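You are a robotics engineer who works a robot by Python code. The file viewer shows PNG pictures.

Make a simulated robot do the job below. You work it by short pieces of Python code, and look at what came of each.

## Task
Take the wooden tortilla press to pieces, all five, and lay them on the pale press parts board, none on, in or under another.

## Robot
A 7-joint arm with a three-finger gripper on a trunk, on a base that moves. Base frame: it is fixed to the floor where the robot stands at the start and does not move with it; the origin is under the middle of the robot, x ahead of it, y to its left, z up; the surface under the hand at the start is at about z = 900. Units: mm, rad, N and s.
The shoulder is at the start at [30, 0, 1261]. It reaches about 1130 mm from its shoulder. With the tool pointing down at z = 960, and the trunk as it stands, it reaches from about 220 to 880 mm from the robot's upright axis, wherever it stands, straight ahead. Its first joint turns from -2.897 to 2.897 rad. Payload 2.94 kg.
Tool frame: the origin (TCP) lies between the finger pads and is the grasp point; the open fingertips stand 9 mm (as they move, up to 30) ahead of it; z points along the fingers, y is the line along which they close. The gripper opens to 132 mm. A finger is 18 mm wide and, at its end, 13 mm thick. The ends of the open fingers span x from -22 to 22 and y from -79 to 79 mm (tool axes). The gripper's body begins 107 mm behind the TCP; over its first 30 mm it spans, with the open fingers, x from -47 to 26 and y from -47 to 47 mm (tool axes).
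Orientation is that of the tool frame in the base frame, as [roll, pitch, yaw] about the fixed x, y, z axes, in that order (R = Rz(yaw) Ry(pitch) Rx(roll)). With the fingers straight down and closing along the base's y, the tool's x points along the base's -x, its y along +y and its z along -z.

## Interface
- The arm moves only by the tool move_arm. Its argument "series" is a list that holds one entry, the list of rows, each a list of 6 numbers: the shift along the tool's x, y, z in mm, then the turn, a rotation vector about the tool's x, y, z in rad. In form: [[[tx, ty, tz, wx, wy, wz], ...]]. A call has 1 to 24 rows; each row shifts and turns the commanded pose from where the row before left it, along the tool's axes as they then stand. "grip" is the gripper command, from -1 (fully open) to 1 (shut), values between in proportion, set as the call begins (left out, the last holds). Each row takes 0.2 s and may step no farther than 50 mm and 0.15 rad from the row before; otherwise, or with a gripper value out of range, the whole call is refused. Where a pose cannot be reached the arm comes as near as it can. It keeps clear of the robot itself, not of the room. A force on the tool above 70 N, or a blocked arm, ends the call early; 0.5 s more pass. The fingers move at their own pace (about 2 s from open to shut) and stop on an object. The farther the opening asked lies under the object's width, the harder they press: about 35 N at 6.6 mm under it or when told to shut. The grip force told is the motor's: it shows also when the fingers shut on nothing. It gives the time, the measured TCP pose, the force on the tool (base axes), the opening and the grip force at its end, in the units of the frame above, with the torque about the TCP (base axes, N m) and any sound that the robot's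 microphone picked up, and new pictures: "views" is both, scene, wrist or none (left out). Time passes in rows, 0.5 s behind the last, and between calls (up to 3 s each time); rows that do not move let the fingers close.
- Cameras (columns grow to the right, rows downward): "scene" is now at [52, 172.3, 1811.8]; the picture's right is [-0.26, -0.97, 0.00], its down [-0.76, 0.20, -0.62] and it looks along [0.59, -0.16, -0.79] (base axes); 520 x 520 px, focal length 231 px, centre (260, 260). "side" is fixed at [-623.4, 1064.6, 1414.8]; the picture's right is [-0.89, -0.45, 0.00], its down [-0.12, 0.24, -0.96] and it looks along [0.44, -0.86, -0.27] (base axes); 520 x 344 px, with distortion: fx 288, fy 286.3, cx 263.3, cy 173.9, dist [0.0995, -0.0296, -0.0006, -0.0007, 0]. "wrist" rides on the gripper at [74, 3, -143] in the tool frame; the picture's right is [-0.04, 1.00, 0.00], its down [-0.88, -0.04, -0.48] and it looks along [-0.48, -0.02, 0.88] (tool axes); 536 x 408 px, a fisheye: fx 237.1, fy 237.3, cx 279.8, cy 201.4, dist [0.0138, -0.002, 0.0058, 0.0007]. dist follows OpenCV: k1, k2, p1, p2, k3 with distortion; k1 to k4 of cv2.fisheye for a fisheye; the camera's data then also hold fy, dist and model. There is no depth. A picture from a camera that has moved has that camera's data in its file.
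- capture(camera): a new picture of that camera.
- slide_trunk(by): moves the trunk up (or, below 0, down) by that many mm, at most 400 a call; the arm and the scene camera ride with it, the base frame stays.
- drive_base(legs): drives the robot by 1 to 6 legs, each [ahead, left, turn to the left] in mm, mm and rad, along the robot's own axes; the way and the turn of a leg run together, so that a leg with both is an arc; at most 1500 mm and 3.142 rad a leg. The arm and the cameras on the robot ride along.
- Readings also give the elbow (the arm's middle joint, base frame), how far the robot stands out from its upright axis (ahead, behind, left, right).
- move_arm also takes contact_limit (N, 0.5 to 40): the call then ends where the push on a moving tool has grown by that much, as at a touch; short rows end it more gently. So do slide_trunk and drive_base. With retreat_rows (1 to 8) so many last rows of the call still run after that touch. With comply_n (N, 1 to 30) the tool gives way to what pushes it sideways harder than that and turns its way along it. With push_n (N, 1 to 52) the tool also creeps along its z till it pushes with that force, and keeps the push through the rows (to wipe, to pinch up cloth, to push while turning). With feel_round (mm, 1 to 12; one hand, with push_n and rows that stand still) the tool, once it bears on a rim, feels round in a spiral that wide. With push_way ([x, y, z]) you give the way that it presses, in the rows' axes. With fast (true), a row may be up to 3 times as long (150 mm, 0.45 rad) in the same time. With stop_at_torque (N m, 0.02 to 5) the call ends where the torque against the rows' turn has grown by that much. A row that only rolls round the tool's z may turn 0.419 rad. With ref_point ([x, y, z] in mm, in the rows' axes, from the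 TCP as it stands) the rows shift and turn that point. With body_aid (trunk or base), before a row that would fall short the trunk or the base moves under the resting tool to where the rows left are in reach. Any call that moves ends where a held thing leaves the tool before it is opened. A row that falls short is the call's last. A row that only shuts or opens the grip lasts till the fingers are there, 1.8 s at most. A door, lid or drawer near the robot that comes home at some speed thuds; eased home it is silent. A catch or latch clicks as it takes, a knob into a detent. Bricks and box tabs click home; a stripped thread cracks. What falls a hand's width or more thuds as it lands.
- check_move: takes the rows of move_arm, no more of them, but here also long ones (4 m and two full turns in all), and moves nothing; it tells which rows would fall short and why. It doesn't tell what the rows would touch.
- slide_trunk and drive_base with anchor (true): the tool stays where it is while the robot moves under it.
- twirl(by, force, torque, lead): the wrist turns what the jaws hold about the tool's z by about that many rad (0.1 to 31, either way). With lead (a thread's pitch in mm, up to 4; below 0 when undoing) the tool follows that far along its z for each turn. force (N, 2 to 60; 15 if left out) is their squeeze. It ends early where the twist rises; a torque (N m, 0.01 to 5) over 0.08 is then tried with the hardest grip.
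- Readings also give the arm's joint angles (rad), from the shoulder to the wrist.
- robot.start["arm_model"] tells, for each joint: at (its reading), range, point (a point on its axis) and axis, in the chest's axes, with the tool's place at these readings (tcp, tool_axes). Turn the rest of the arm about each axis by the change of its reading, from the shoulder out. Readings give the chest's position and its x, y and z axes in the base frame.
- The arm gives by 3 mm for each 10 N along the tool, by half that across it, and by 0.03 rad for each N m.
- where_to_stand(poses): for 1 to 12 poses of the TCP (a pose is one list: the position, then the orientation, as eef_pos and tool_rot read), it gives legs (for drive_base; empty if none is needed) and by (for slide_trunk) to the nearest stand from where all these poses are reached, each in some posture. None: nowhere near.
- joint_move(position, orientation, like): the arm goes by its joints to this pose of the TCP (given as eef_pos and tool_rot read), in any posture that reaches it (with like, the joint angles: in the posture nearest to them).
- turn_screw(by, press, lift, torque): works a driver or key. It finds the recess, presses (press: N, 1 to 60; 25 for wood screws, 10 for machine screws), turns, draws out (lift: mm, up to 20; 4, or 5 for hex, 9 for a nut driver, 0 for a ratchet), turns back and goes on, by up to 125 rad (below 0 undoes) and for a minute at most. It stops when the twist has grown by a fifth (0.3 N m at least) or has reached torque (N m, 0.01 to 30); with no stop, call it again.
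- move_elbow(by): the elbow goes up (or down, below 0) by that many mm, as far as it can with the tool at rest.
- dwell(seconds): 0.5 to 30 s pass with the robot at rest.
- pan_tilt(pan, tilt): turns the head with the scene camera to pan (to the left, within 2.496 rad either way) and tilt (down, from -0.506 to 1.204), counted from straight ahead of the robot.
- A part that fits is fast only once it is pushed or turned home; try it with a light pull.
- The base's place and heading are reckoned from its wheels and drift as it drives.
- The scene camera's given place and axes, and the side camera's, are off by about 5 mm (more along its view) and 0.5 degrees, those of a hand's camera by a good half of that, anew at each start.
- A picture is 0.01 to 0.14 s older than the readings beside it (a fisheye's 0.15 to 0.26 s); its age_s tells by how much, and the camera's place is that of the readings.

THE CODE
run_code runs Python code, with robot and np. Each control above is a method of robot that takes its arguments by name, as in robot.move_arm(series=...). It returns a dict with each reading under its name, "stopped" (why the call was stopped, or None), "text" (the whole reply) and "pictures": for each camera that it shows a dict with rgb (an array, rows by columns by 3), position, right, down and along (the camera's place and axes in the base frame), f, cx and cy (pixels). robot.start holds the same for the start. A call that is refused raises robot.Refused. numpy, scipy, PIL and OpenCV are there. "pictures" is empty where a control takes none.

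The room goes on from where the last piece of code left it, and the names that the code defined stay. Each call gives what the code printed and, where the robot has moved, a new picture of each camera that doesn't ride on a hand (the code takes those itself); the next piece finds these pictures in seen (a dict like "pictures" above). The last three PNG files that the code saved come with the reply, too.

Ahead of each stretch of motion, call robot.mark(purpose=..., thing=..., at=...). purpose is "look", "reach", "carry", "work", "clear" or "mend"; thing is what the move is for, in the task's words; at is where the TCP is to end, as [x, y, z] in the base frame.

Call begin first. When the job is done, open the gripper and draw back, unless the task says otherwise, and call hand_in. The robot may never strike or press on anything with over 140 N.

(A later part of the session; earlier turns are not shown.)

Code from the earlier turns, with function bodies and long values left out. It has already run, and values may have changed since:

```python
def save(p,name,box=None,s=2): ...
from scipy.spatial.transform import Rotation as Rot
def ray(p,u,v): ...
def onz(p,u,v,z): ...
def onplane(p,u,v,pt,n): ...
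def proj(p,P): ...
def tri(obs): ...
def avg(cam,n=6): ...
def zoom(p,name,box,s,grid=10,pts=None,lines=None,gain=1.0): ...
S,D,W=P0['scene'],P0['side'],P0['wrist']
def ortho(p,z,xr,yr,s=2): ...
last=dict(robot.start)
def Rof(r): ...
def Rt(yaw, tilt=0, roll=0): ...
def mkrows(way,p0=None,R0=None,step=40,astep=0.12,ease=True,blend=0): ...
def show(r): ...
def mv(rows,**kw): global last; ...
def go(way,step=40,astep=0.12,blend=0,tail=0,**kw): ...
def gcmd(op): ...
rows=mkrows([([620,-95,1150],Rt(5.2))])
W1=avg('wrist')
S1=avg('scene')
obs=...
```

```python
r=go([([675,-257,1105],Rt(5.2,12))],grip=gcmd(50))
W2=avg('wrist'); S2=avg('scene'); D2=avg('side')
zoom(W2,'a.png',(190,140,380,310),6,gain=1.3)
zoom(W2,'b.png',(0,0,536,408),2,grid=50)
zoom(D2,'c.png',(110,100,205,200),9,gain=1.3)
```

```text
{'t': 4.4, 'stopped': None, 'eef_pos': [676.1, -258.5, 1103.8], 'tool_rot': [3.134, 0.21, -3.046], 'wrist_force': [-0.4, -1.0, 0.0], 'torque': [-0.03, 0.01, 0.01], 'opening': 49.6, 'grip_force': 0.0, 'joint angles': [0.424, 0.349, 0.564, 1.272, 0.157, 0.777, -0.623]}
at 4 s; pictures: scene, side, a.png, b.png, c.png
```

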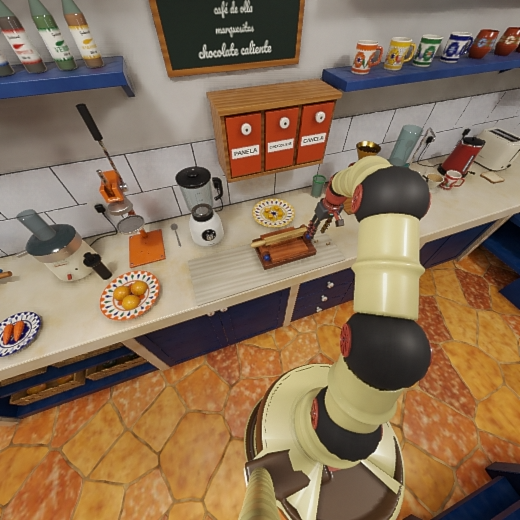

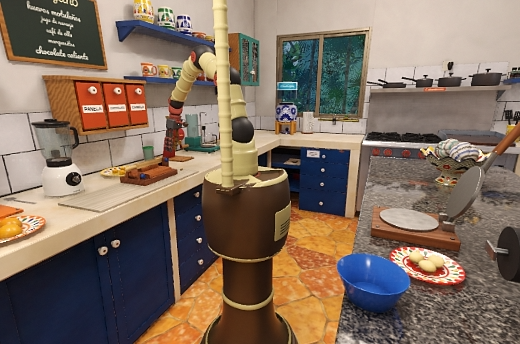

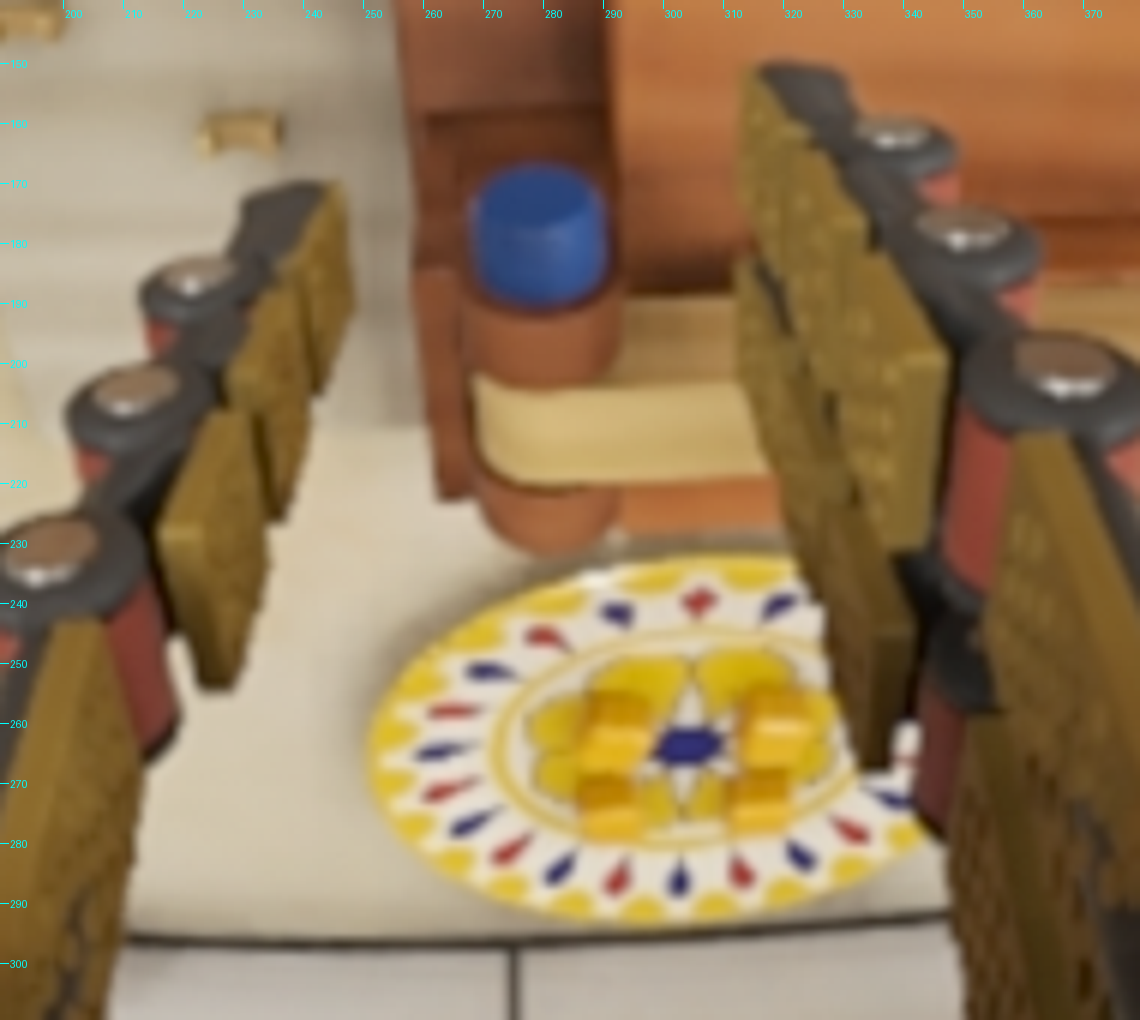

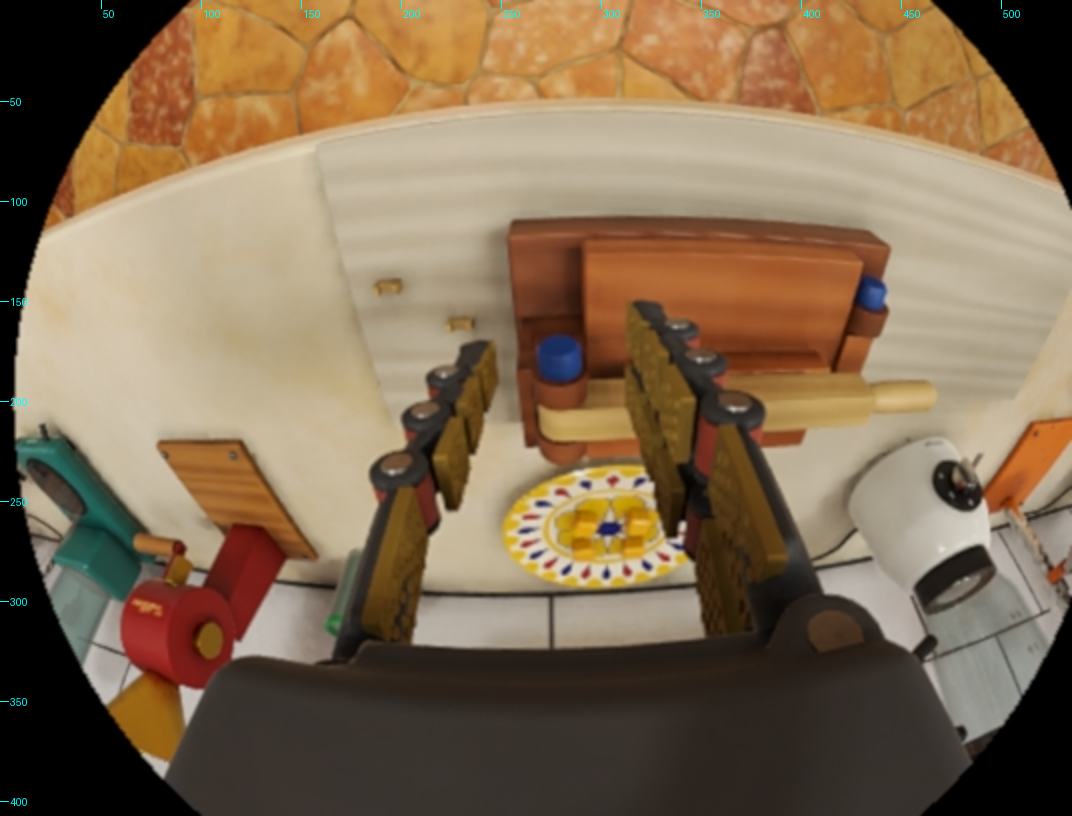

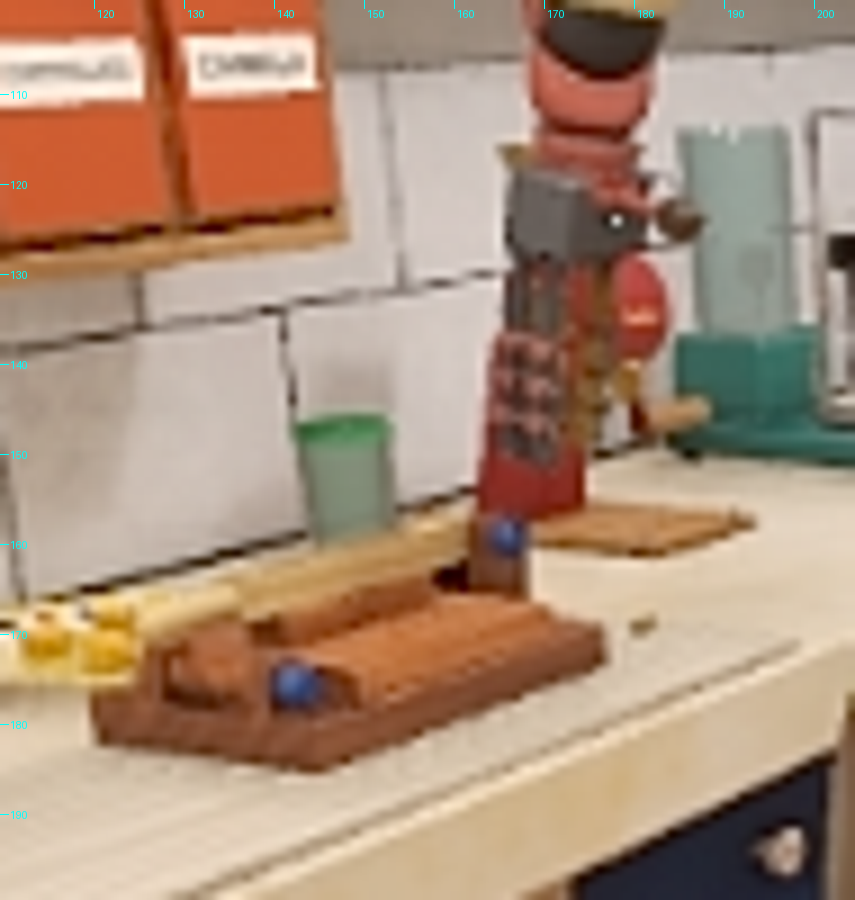

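```python
zoom(W2,'a.png',(150,60,310,240),6,gain=1.3)
zoom(W2,'b.png',(370,100,480,235),8,gain=1.3)
zoom(W2,'c.png',(235,150,325,240),12,gain=1.5)
def intool(p,r):
    R=Rof(r);q=dict(p);q['position']=R.T@(np.array(p['position'])-np.array(r['eef_pos']))
    for k in ['right','down','along']: q[k]=R.T@np.array(p[k])
    return q
r2=last
T2=intool(W2,r2); print({k:np.round(T2[k],3) for k in ['position','right','down','along']})
```

```text
{'position': array([  72.794,    3.739, -142.992]), 'right': array([-0.043,  0.999,  0.002]), 'down': array([-0.879, -0.037, -0.475]), 'along': array([-0.475, -0.022,  0.88 ])}
at 4 s; pictures: a.png, b.png, c.png
```

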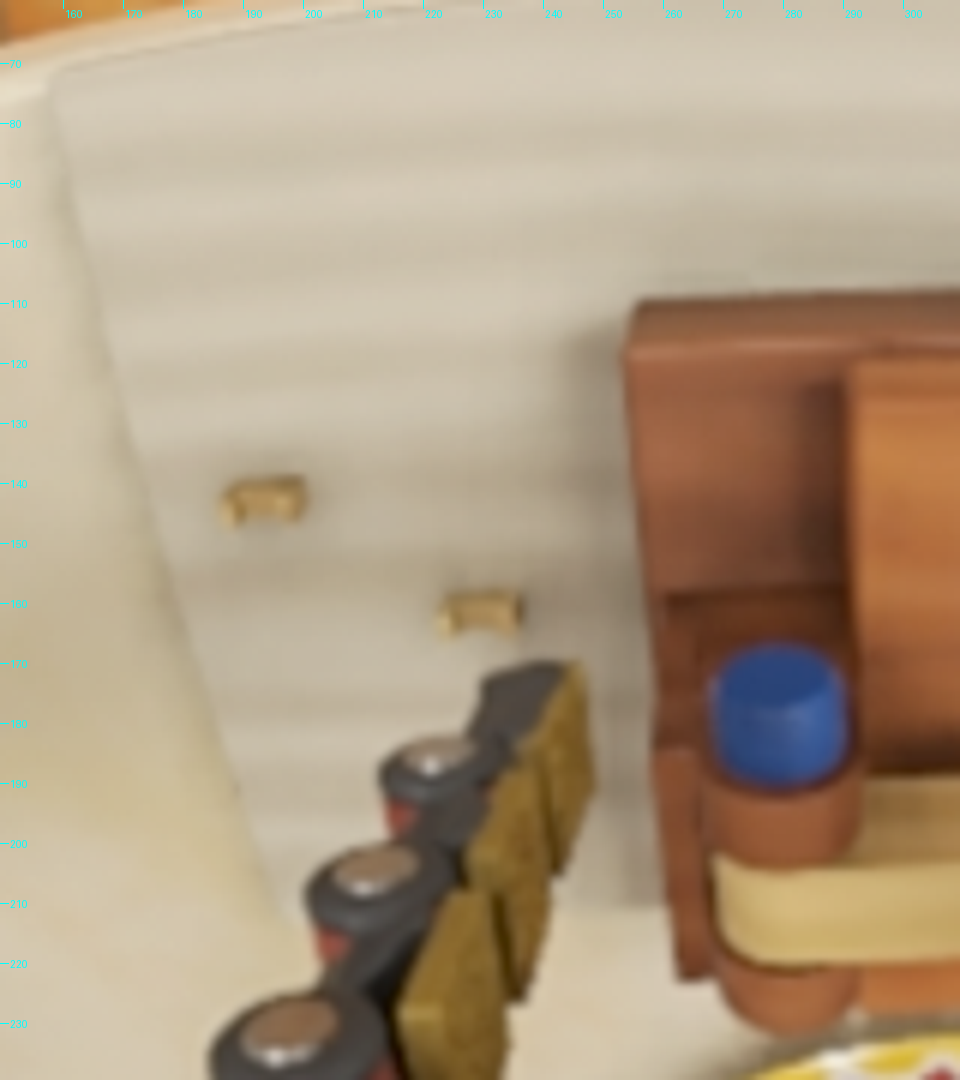

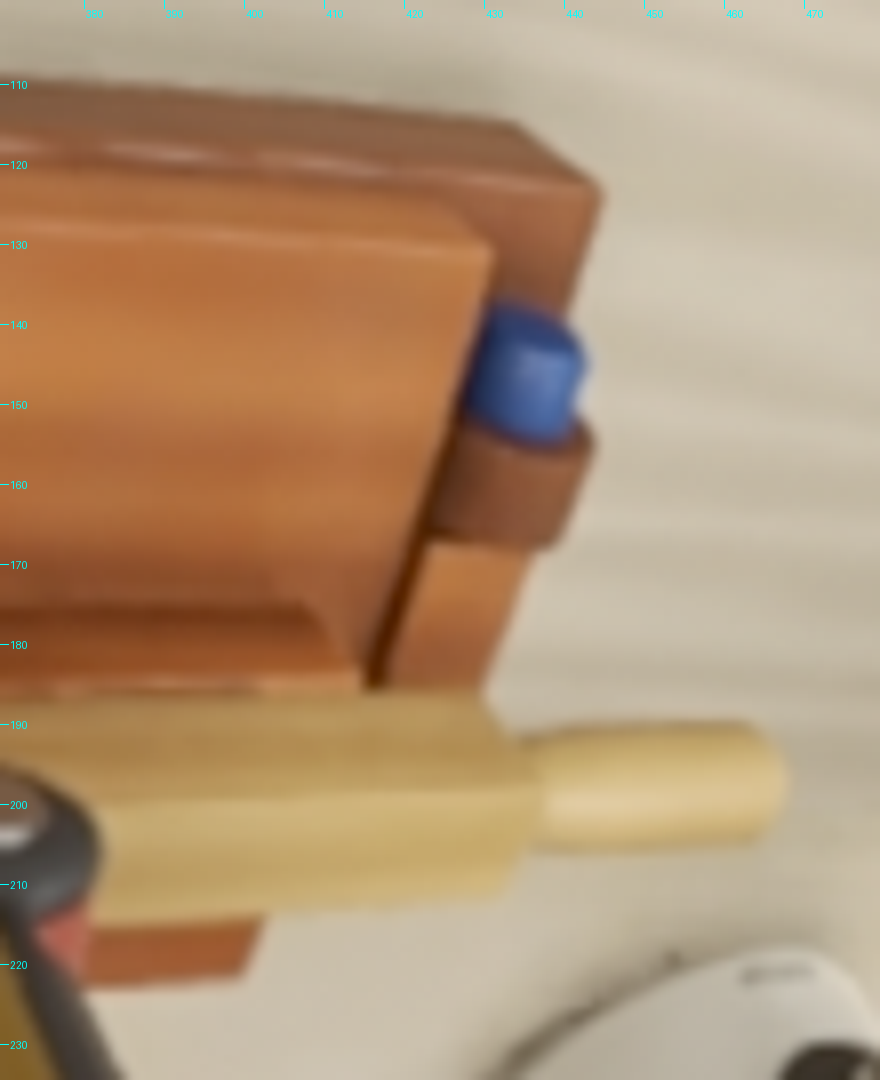

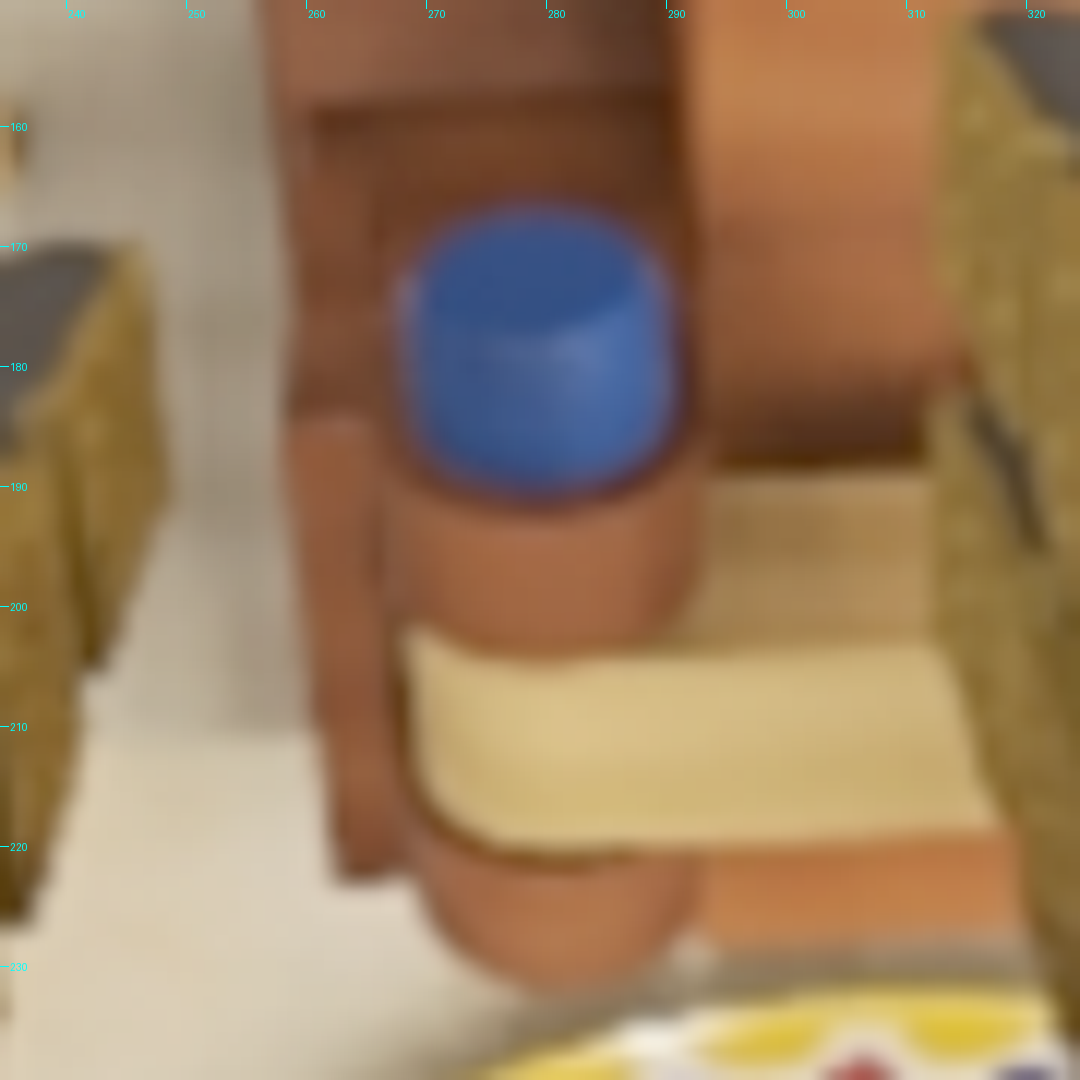

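```python
T0=intool(W,robot.start); print({k:np.round(T0[k],3) for k in ['position','right','down','along']})
for nm,u,v,y in [('s+',187,184,-66),('s-',191.5,205,-66),('pf+',376.3,159,66),('pf-',373.5,182,66),('pr+',371.5,193,66),('pr-',369,214,66)]:
    print(nm,onplane(T0,u,v,[0,y,0],[0,1,0]).round(1))
for nm,u,v,y in [('s+',246.5,169.7,-24.8),('s-',248.5,190.5,-24.8),('pf+',313.3,151,24.8),('pf-',312.3,173,24.8),('pr+',311.7,183,24.8),('pr-',312,203,24.8)]:
    print(nm,onplane(T0,u,v,[0,y,0],[0,1,0]).round(1))
for nm,u,v,x in [('s+',246.5,169.7,9),('s-',248.5,190.5,-9),('pf+',313.3,151,22),('pf-',312.3,173,4),('pr+',311.7,183,-4),('pr-',312,203,-22)]:
    print(nm,onplane(T0,u,v,[x,0,0],[1,0,0]).round(1))
obs['base_nl_bot'].append((W2,434,114.7)); obs['base_nl_top'].append((W2,444.7,123))
obs['base_nr_top'].append((W2,253.5,118)); obs['base_nr_bot'].append((W2,255.7,109.7))
obs['base_fr_top']=[(W2,262.5,223),(W1,170.5,250.5)]
obs['lid_nl_top'].append((W2,431.3,131)); obs['lid_nr_top'].append((W2,291,126.5)); obs['lid_fl_top'].append((W2,399.7,221.5)); obs['lid_fr_top'].append((W2,293.3,228.5))
obs['pinL'].append((W2,435,146.3)); obs['pinR']=[(S,308.3,235.8),(D,166,159),(W2,279.4,178.8)]
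obs['lever_tip'].append((W2,468,197)); obs['lever_top_far'].append((W2,432.5,211.5)); obs['lever_top_near'].append((W2,437.5,198)); obs['lever_bot_near'].append((W2,429.5,185.7))
obs['rest_r'].append((W2,193.3,143)); obs['rest_l'].append((W2,229.2,161.5))
obs['board_nr']=[(W2,157.5,72.5),(W,88.5,169.5),(W1,109,136),(D,198,171)]
obs['board_nl']=[(W,400,120),(W1,481,123),(S,198,305.3),(D,100.8,211.7)]
obs['board_fr']=[(W2,196,212.5),(S1,319.3,224.7)]
obs['board_fl']=[(S,188.3,260.8),(D,58.3,203.7)]
from scipy.optimize import least_squares
def adj(p,c):
    q=dict(p);M=np.stack([p['right'],p['down'],p['along']],1)
    q['position']=np.array(p['position'])+M@c[:3]; M2=M@Rot.from_rotvec(np.radians(c[3:6])).as_matrix()
    q['right'],q['down'],q['along']=M2.T; return q
def cid(p): return {'fisheye':0,'radial':2}.get(p.get('model'),1)
def bundle(obs,extra=None):
    ks=list(obs); X0=np.array([tri(obs[k])[0] for k in ks])
    def res(x):
        C=x[:18].reshape(3,6); X=dict(zip(ks,x[18:].reshape(-1,3))); r=[]
        for k in ks:
            for p,u,v in obs[k]: r+=list((proj(adj(p,C[cid(p)]),X[k])[0]-[u,v])/0.6)
        r+=list(C[0]/[2,2,3,.25,.25,.25])+list(C[1]/[4,4,7,.4,.4,.4])+list(C[2]/[4,4,7,.4,.4,.4])
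        for g in [['base_nl_bot','base_nr_bot','board_nr','board_nl','board_fr','board_fl'],['base_nl_top','base_nr_top','base_fl_top','base_fr_top'],['lid_nl_top','lid_nr_top','lid_fl_top','lid_fr_top']]:
            z=np.array([X[k][2] for k in g]); r+=list((z-z.mean())/0.7)
        if extra: r+=extra(C,X)
        return np.array(r)
    s=least_squares(res,np.r_[np.zeros(18),X0.ravel()],loss='soft_l1')
    return s.x[:18].reshape(3,6),dict(zip(ks,s.x[18:].reshape(-1,3))),np.sqrt(np.mean(s.fun**2))
C,X,e=bundle(obs); print(C.round(2),e)
a=np.arctan2(*( (X['base_nr_top']-X['base_nl_top'])[[0,1]]*[1,-1])); print('yaw',np.degrees(a))
Rz=Rot.from_euler('z',a).as_matrix()
for k in X: print(k,X[k].round(1),(Rz.T@(X[k]-X['base_nl_top']*[1,1,0])).round(1))
```

```text
{'position': array([  73.943,    2.126, -144.135]), 'right': array([-0.043,  0.999, -0.002]), 'down': array([-0.878, -0.039, -0.476]), 'along': array([-0.476, -0.018,  0.879])}
s+ [ 11.7 -66.    2. ]
s- [ -5.  -66.    1.4]
pf+ [24.6 66.   2.1]
pf- [ 7.5 66.   2. ]
pr+ [-1.6 66.   2.9]
pr- [-18.6  66.    1.5]
s+ [ 13.  -24.8  19.7]
s- [ -3.6 -24.8  18.5]
pf+ [24.7 24.8 21.8]
pf- [ 5.7 24.8 26.1]
pr+ [-4.  24.8 28.7]
pr- [-19.8  24.8  24.3]
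s+ [  9.  -26.6  30.5]
s- [ -9.  -26.7  29.9]
pf+ [22.  26.  30.9]
pf- [ 4.  25.4 30.3]
pr+ [-4.  24.8 28.8]
pr- [-22.   25.3  28.2]
[[-1.900e-01  1.330e+00  3.790e+00  3.000e-01  1.000e-02  9.000e-02]
 [-4.500e-01  2.330e+00 -1.092e+01 -2.800e-01  3.000e-02  1.500e-01]
 [-1.000e-01 -8.000e-01 -5.500e-01 -1.400e-01  2.200e-01  3.500e-01]] 1.9777993882027265
yaw 5.333481422942178
base_nl_bot [657.3 -15.  911.4] [1.200e+00 3.000e-01 9.114e+02]
base_nl_top [656.2 -15.4 945.7] [  0.    0.  945.7]
base_nr_top [ 681.6 -287.6  945.7] [   0.  -273.4  945.7]
base_nr_bot [ 682.1 -288.2  911.1] [ 5.000e-01 -2.740e+02  9.111e+02]
base_fl_top [832.   1. 946.] [176.6  -0.  946. ]
lid_nl_top [666.4 -55.1 967.8] [  6.5 -40.5 967.8]
lid_fl_top [834.  -41.2 967.6] [174.7 -42.2 967.6]
lid_fr_top [ 850.7 -225.9  967.8] [ 174.2 -227.6  967.8]
lid_nr_top [ 682.2 -242.3  967.4] [   4.9 -228.4  967.4]
pinL [689.4 -33.9 962.6] [ 31.4 -21.5 962.6]
lever_tip [ 740.5   30.5 1011.4] [  88.3   37.9 1011.4]
lever_top_far [ 761.5  -39.4 1021.5] [ 102.7  -33.7 1021.5]
lever_top_near [ 738.8  -41.  1018.6] [  79.9  -33.2 1018.6]
lever_bot_near [737.3 -41.5 993.7] [ 78.4 -33.5 993.7]
rest_r [ 731.4 -381.3  915.6] [  40.9 -371.3  915.6]
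rest_l [ 764.  -328.2  914.8] [  78.3 -321.4  914.8]
pinR [ 728.3 -254.4 1009.6] [  49.6 -244.7 1009.6]
base_fr_top [ 855.4 -276.2  946.1] [ 174.1 -278.2  946.1]
board_nr [ 622.5 -424.   910.8] [ -71.5 -403.7  910.8]
board_nl [554.7 312.3 910.7] [-70.6 335.7 910.7]
board_fr [ 877.1 -401.7  911. ] [ 184.1 -405.2  911. ]
board_fl [808.3 334.2 910.9] [183.9 334.  910.9]
at 4 s; pictures: none, as the robot has not moved
```

```python
A=5.33
U=np.array([np.cos(np.radians(A)),np.sin(np.radians(A)),0]); V=np.array([-U[1],U[0],0]); Z=np.array([0,0,1.])
O=X['base_nl_top']*[1,1,0]
def PF(u,v,z): return O+u*U+v*V+z*Z
def toPF(P): P=np.array(P)-O; return np.array([P@U,P@V,P[2]])
R45=Rt(A,45)
def tcp_for(K,R,d,e): return K-(30-d)*R[:,2]-e*R[:,0]
G=tcp_for(X['pinR'],R45,1,1)
pre=G-28*R45[:,2]
rows=mkrows([(pre,R45)])
print(G,robot.check_move(series=[rows+mkrows([(G,None),(G-85*U,None),(PF(-30,-371,948),None)],p0=pre,R0=R45,step=48,ease=False)])['text'])
robot.mark(purpose='reach',thing='lever pin of the tortilla press',at=G.round(1).tolist())
r=mv(rows,grip=gcmd(44))
W3=avg('wrist'); r3=last; D3=avg('side')
def circ(c,r,n=16): return [c+r*(np.cos(t)*V+np.sin(t)*Z) for t in np.linspace(0,2*np.pi,n,endpoint=False)]
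zoom(adj(W3,C[0]),'a.png',(220,130,350,250),8,gain=1.3,pts=circ(X['pinR']-9*U,13)+circ(X['pinR']+9*U,13))
zoom(W3,'b.png',(0,0,536,408),2,grid=50)
zoom(D3,'c.png',(130,110,225,190),9,gain=1.3)
print(pre)
```

```text
[ 708.54304562 -256.27911937 1030.80466259] every row is in reach
{'t': 7.0, 'stopped': None, 'eef_pos': [687.6, -256.9, 1051.1], 'tool_rot': [-3.132, 0.787, -3.041], 'wrist_force': [-0.1, -0.2, -0.1], 'torque': [-0.02, -0.01, 0.01], 'opening': 43.5, 'grip_force': 0.1, 'joint angles': [0.531, -0.019, 1.292, 1.101, 1.393, 0.433, -1.85]}
[ 688.82966269 -258.11828585 1050.60365246]
at 7 s; pictures: scene, side, a.png, b.png, c.png
```

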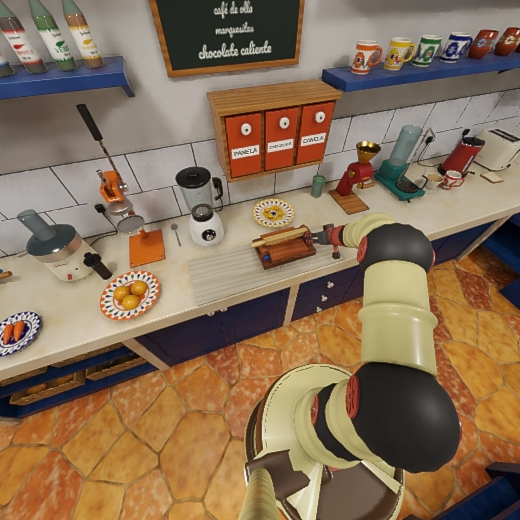

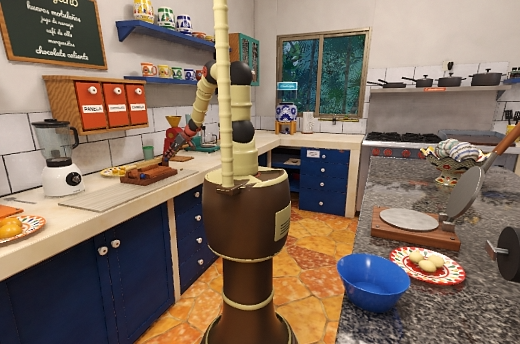

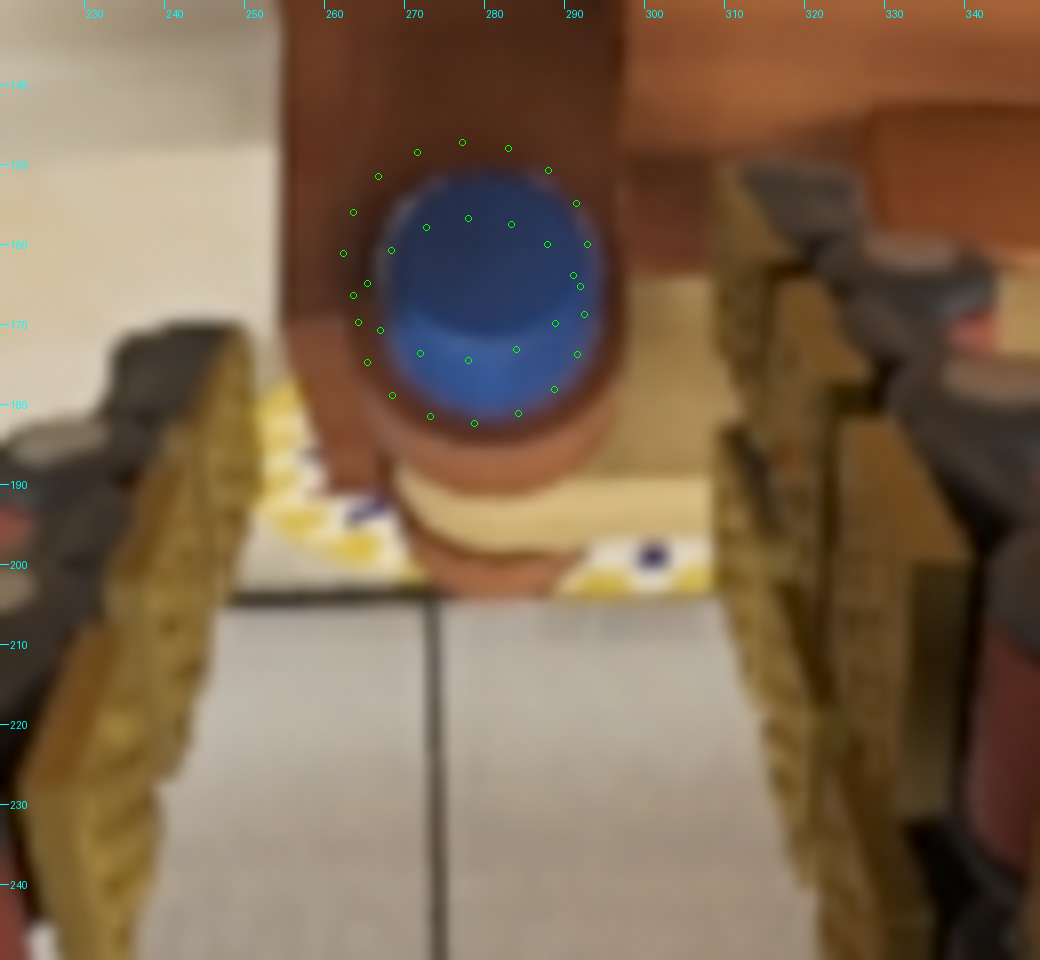

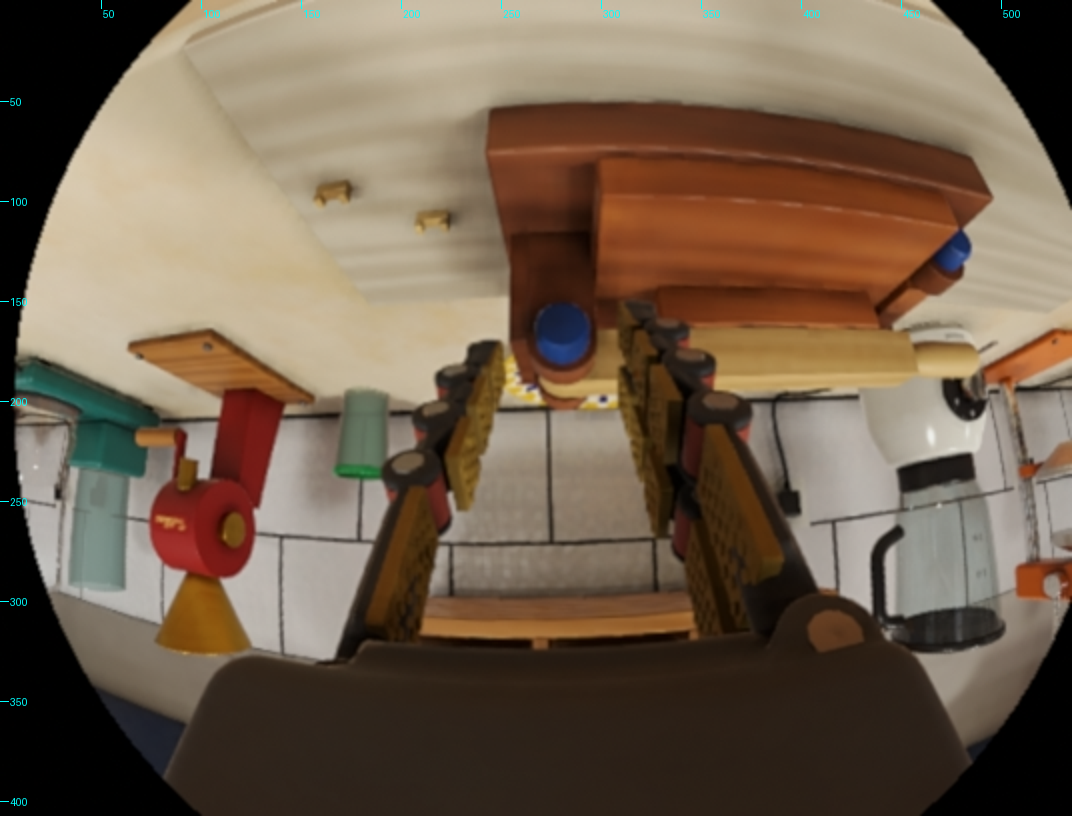

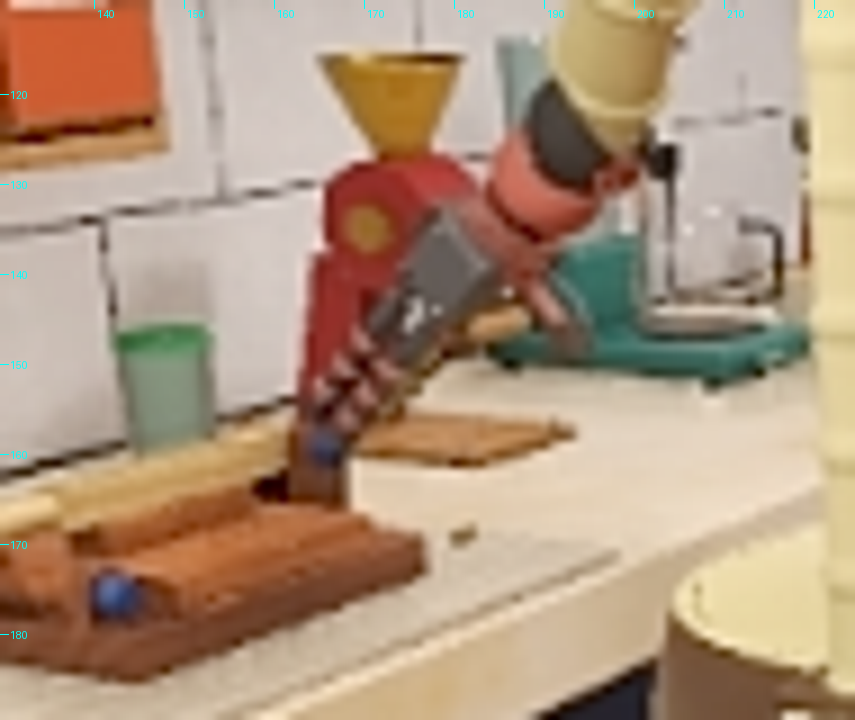

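```python
obs['pinR'].append((W3,280.4,166.5))
obs['base_nr_top'].append((W3,242.5,76)); obs['base_nr_bot'].append((W3,245,54.3))
obs['base_nl_top'].append((W3,495,98.5)); obs['base_nl_bot'].append((W3,486,78.5))
obs['lid_nr_top'].append((W3,298,97.5)); obs['lid_nl_top'].append((W3,479,113))
obs['rest_r'].append((W3,166.3,95.7)); obs['rest_l'].append((W3,216.3,110))
obs['board_nr'].append((W3,93,24)); obs['board_fr'].append((W3,183.5,151)); obs['base_fr_top'].append((W3,260,191))
def bundle2(obs,fing):
    ks=list(obs); X0=np.array([tri(obs[k])[0] for k in ks])
    ws=[]
    for k in ks:
        for p,u,v in obs[k]:
            if cid(p)==0 and not any(p is w for w in ws): ws.append(p)
    wi={id(w):i for i,w in enumerate(ws)}; n=18+6*len(ws)
    def res(x):
        C=x[:18].reshape(3,6); E=x[18:n].reshape(-1,6); X=dict(zip(ks,x[n:].reshape(-1,3))); r=[]; cache={}
        for k in ks:
            for p,u,v in obs[k]:
                if id(p) not in cache: cache[id(p)]=adj(p,C[cid(p)]+(E[wi[id(p)]] if cid(p)==0 else 0))
                r+=list((proj(cache[id(p)],X[k])[0]-[u,v])/0.6)
        r+=list(C[0]/[2,2,3,.25,.25,.25])+list(C[1]/[4,4,7,.4,.4,.4])+list(C[2]/[4,4,7,.4,.4,.4])+list((E/[.7,.7,.7,.15,.15,.15]).ravel())
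        for g in [['base_nl_bot','base_nr_bot','board_nr','board_nl','board_fr','board_fl'],['base_nl_top','base_nr_top','base_fl_top','base_fr_top'],['lid_nl_top','lid_nr_top','lid_fl_top','lid_fr_top']]:
            z=np.array([X[k][2] for k in g]); r+=list((z-z.mean())/0.7)
        q=adj(Tn,C[0])
        for P,u,v in fing: r+=list((proj(q,P)[0]-[u,v])/1.5)
        return np.array(r)
    s=least_squares(res,np.r_[np.zeros(n),X0.ravel()],loss='soft_l1')
    return s.x[:18].reshape(3,6),dict(zip(ks,s.x[n:].reshape(-1,3))),np.sqrt(np.mean(s.fun**2)),s.x[18:n].reshape(-1,6)
T3=intool(W3,r3)
Tn=dict(T0)
for k in ['position','right','down','along']: Tn[k]=np.mean([t[k] for t in (T0,T2,T3)],0)
print({k:np.round(Tn[k],3) for k in ['position','right','down','along']})
fing=[([9,-66.1,9],187,184),([-9,-66.1,9],191.5,205),([22,66.1,9],376.3,159),([4,66.1,9],373.5,182),([-4,66.1,9],371.5,193),([-22,66.1,9],369,214)]
for f in ([],fing):
    C,X,e,E=bundle2(obs,f); print(C.round(2).tolist(),e)
    for k in ['pinR','pinL','base_nl_top','base_nr_top','base_nr_bot','lid_nl_top','rest_r','rest_l']: print(k,X[k].round(1),toPF(X[k]).round(1))
    q=adj(Tn,C[0])
    for nm,u,v,x in [('s+',250,170,9),('s-',252.3,191,-9),('pf+',309.5,150,22),('pr+',308.7,183,-4),('pr-',308.7,203,-22)]:
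        print(nm,onplane(q,u,v,[x,0,0],[1,0,0]).round(1))
    print('knob in tool',(Rof(r3).T@(X['pinR']-r3['eef_pos'])).round(1), onplane(q,280.4,166.5,[0,0,57],[0,0,1]).round(1))
```

```text
{'position': array([  73.396,    3.078, -143.609]), 'right': array([-0.043,  0.999, -0.001]), 'down': array([-0.879, -0.038, -0.476]), 'along': array([-0.475, -0.02 ,  0.88 ])}
[[-0.03, 0.66, 2.98, 0.28, 0.08, 0.02], [-0.19, 2.12, -7.61, -0.29, 0.02, 0.18], [0.17, -1.22, 4.1, -0.1, 0.16, 0.36]] 3.2354008670961143
pinR [ 726.5 -252.7 1011.1] [  48.  -242.8 1011.1]
pinL [687.5 -33.4 965.4] [ 29.6 -20.8 965.4]
base_nl_top [655.2 -15.3 947. ] [-9.00e-01  2.00e-01  9.47e+02]
base_nr_top [ 680.2 -285.8  947.3] [  -1.2 -271.5  947.3]
base_nr_bot [ 680.5 -285.8  915.1] [-9.000e-01 -2.715e+02  9.151e+02]
lid_nl_top [664.1 -54.6 970.7] [  4.3 -39.8 970.7]
rest_r [ 729.3 -378.1  918.1] [  39.1 -368.   918.1]
rest_l [ 761.  -324.7  918.6] [  75.7 -317.7  918.6]
s+ [  9.  -22.2  28.2]
s- [ -9.  -22.1  28.5]
pf+ [22.  23.6 31.4]
pr+ [-4.  22.8 28.5]
pr- [-22.   23.   28.7]
knob in tool [ 0.8  0.8 55.9] [ 0.4  0.9 57. ]
[[-0.82, -0.12, 5.54, 0.17, 0.08, -0.02], [0.07, 2.1, -4.6, -0.27, 0.02, 0.14], [0.23, -1.14, 6.23, -0.11, 0.13, 0.3]] 3.1666001343211745
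pinR [ 727.7 -253.3 1009.7] [  49.2 -243.5 1009.7]
pinL [689.  -34.3 963.7] [ 30.9 -21.8 963.7]
base_nl_top [656.8 -16.2 945.5] [ 5.000e-01 -9.000e-01  9.455e+02]
base_nr_top [ 681.8 -286.3  945.9] [ 4.000e-01 -2.721e+02  9.459e+02]
base_nr_bot [ 682.2 -286.3  913.7] [ 8.000e-01 -2.721e+02  9.137e+02]
lid_nl_top [665.6 -55.5 969.1] [  5.7 -40.8 969.1]
rest_r [ 730.9 -378.3  916.9] [  40.7 -368.3  916.9]
rest_l [ 762.5 -325.1  917.4] [  77.2 -318.2  917.4]
s+ [  9.  -22.7  28.4]
s- [ -9.  -22.6  29.2]
pf+ [22.  22.4 31.1]
pr+ [-4.  21.8 29.2]
pr- [-22.   22.   29.7]
knob in tool [ 0.9  0.2 57.8] [ 0.4  0.  57. ]
at 7 s; pictures: none, as the robot has not moved
```

```python
mv([[0,0,12,0,0,0],[0,0,11,0,0,0],[0,0,5.5,0,0,0]])
mv([[0]*6,[0]*6,[0]*6],grip=gcmd(17))
W4=avg('wrist'); r4=last
zoom(W4,'a.png',(220,130,350,250),8,gain=1.4)
```

```text
{'t': 8.0, 'stopped': None, 'eef_pos': [708.1, -254.3, 1029.9], 'tool_rot': [-3.136, 0.785, -3.042], 'wrist_force': [0.6, -0.7, -1.3], 'torque': [-0.01, 0.0, 0.01], 'opening': 43.5, 'grip_force': 0.0, 'joint angles': [0.51, 0.051, 1.299, 1.03, 1.415, 0.419, -1.857]}
{'t': 9.7, 'stopped': None, 'eef_pos': [707.6, -254.5, 1031.3], 'tool_rot': [-3.134, 0.788, -3.043], 'wrist_force': [0.7, -2.2, 2.0], 'torque': [-0.05, -0.08, -0.05], 'opening': 24.1, 'grip_force': 34.4, 'joint angles': [0.51, 0.049, 1.302, 1.026, 1.419, 0.415, -1.861]}
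  > mean force: [0.29, -0.97, 0.43]
at 10 s; pictures: scene, side, a.png
```

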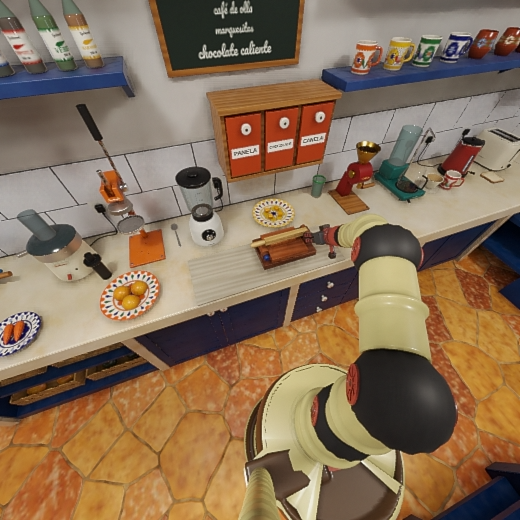

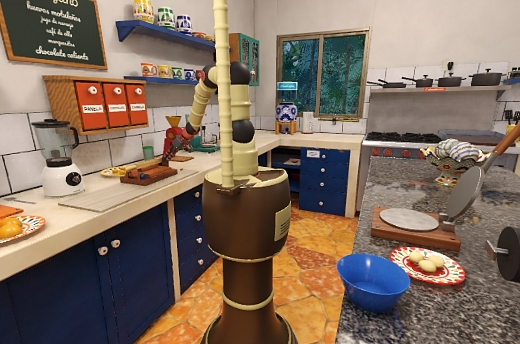

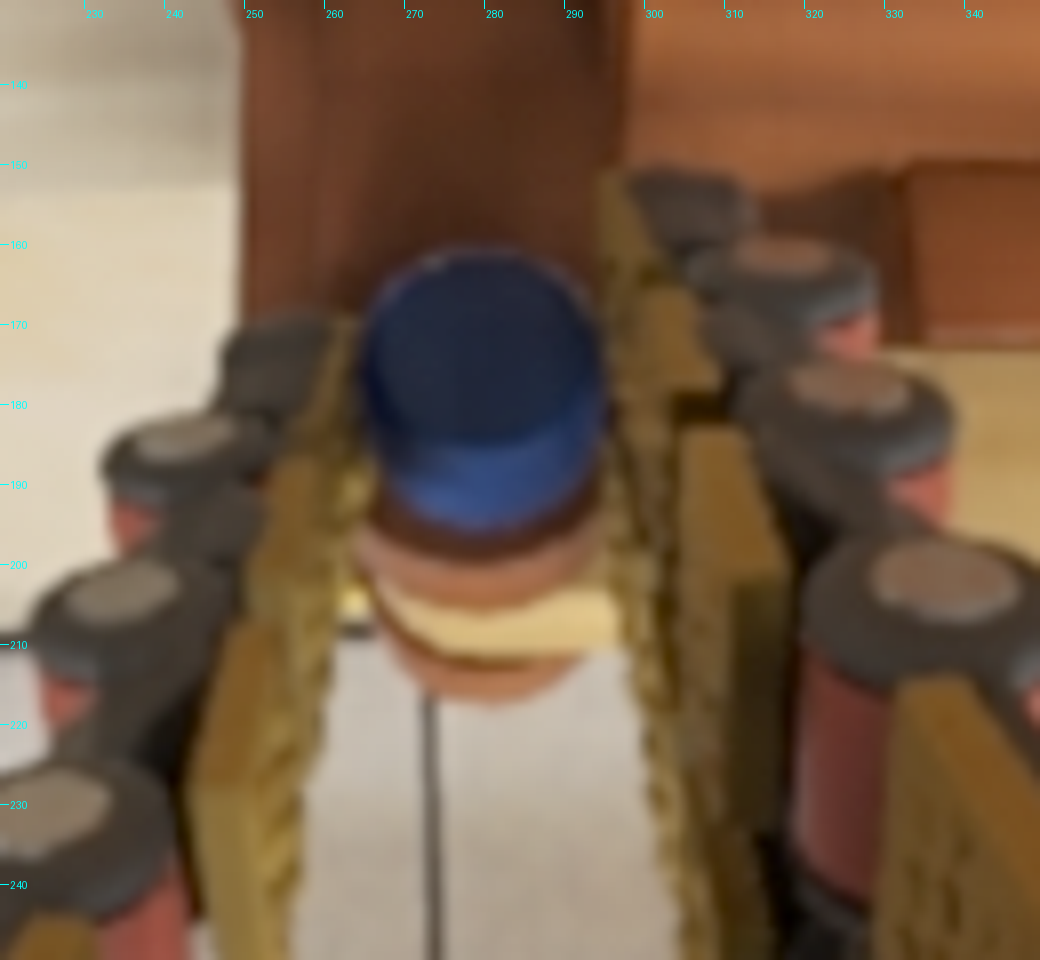

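```python
def rel(vecs,R=None):
    R=Rof(last) if R is None else R
    return [[float(x) for x in R.T@np.array(v,float)]+[0,0,0] for v in vecs]
robot.mark(purpose='work',thing='lever pin of the tortilla press',at=(np.array(last['eef_pos'])-80*U).round(1).tolist())
mv(rel([-5*U]*6,R45),contact_limit=20)
W5=avg('wrist',4); r5=last
zoom(W5,'a.png',(200,90,380,250),6,gain=1.4)
zoom(avg('side',4),'b.png',(110,120,225,195),9,gain=1.3)
```

```text
{'t': 11.9, 'stopped': None, 'eef_pos': [677.7, -257.8, 1030.9], 'tool_rot': [-3.135, 0.781, -3.043], 'wrist_force': [0.1, 1.2, -0.1], 'torque': [-0.02, 0.07, 0.06], 'opening': 24.1, 'grip_force': 32.9, 'joint angles': [0.543, -0.026, 1.353, 1.068, 1.424, 0.438, -1.895]}
at 12 s; pictures: scene, side, a.png, b.png
```

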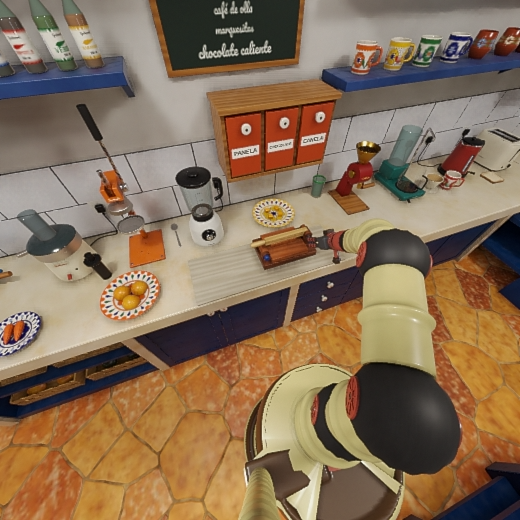

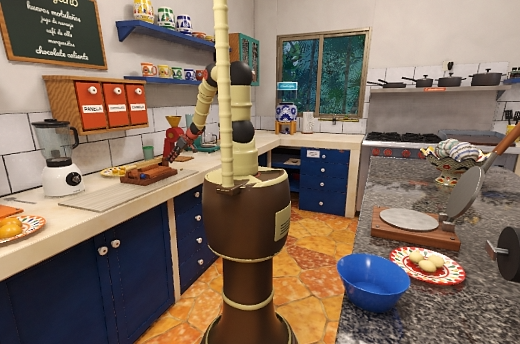

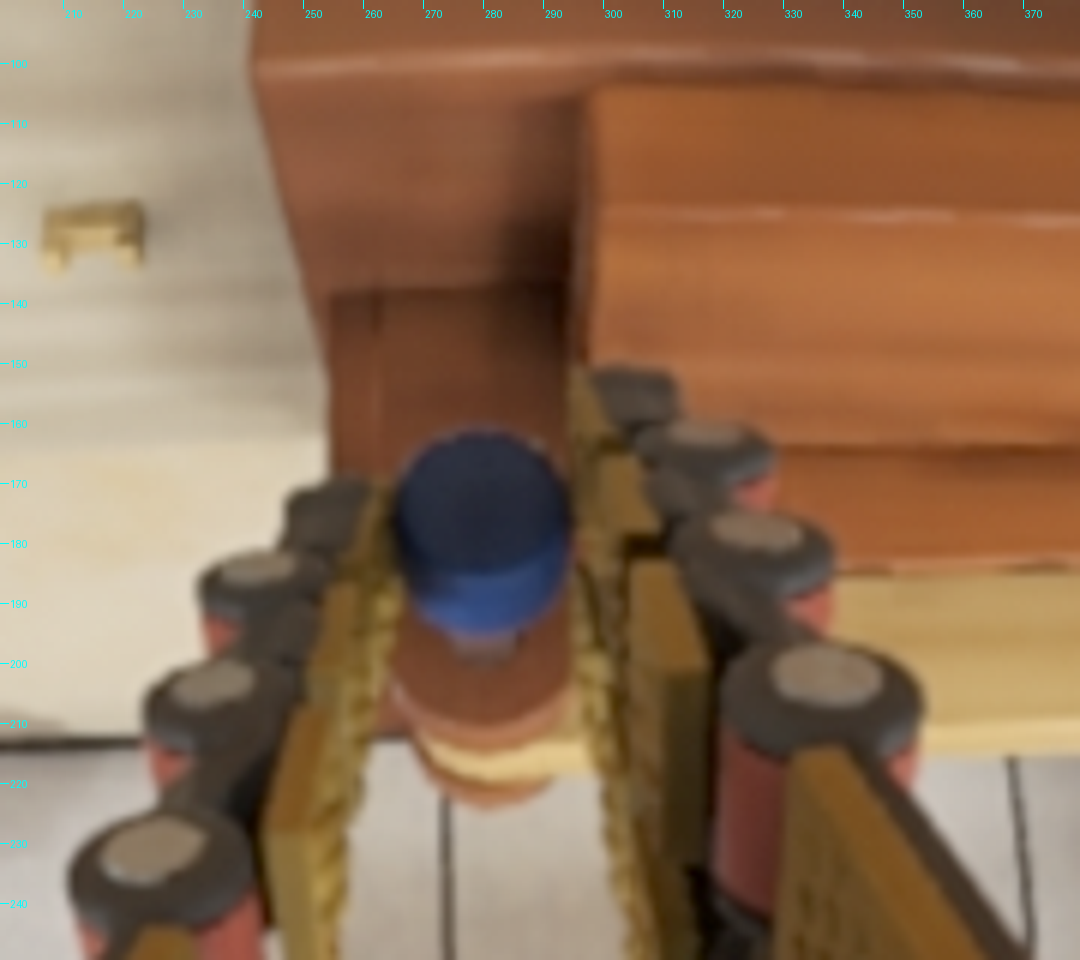

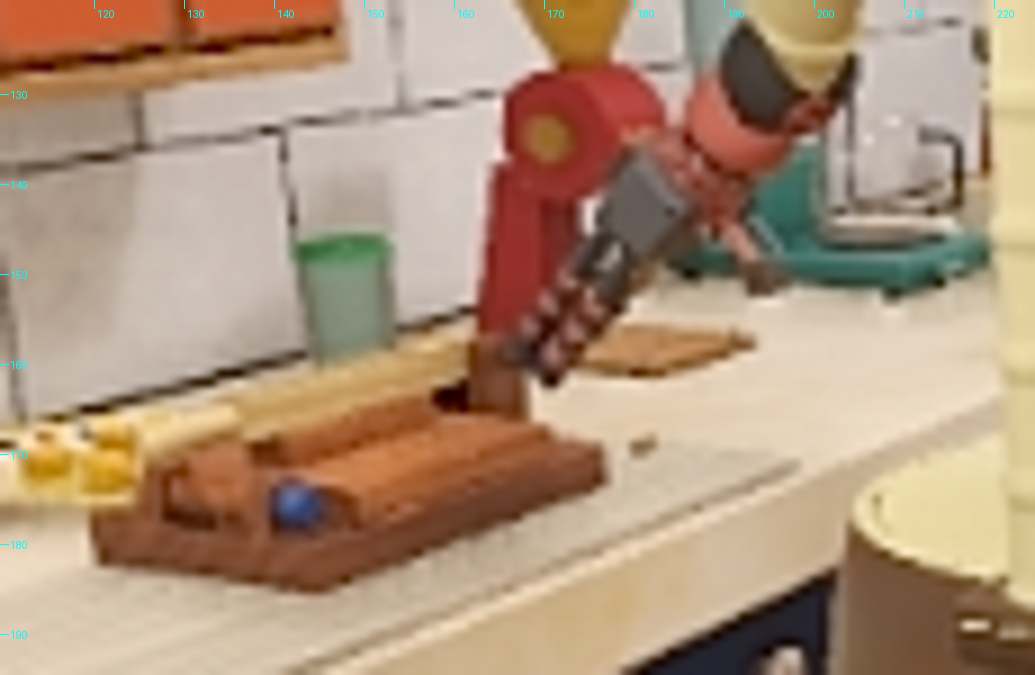

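```python
mv(rel([-8*U,-12*U,-12*U,-12*U,-6*U],R45))
W6=avg('wrist',6); r6=last
zoom(W6,'a.png',(150,90,340,260),6,gain=1.4)
zoom(avg('side',4),'b.png',(140,130,215,190),12,gain=1.3)
zoom(avg('scene',4),'c.png',(280,210,360,270),12,gain=1.3)
```

```text
{'t': 13.3, 'stopped': None, 'eef_pos': [629.8, -263.0, 1031.3], 'tool_rot': [-3.135, 0.785, -3.044], 'wrist_force': [0.5, -0.7, -0.4], 'torque': [-0.02, 0.02, -0.04], 'opening': 24.1, 'grip_force': 34.4, 'joint angles': [0.6, -0.166, 1.449, 1.14, 1.45, 0.471, -1.97]}
at 13 s; pictures: scene, side, a.png, b.png, c.png
```

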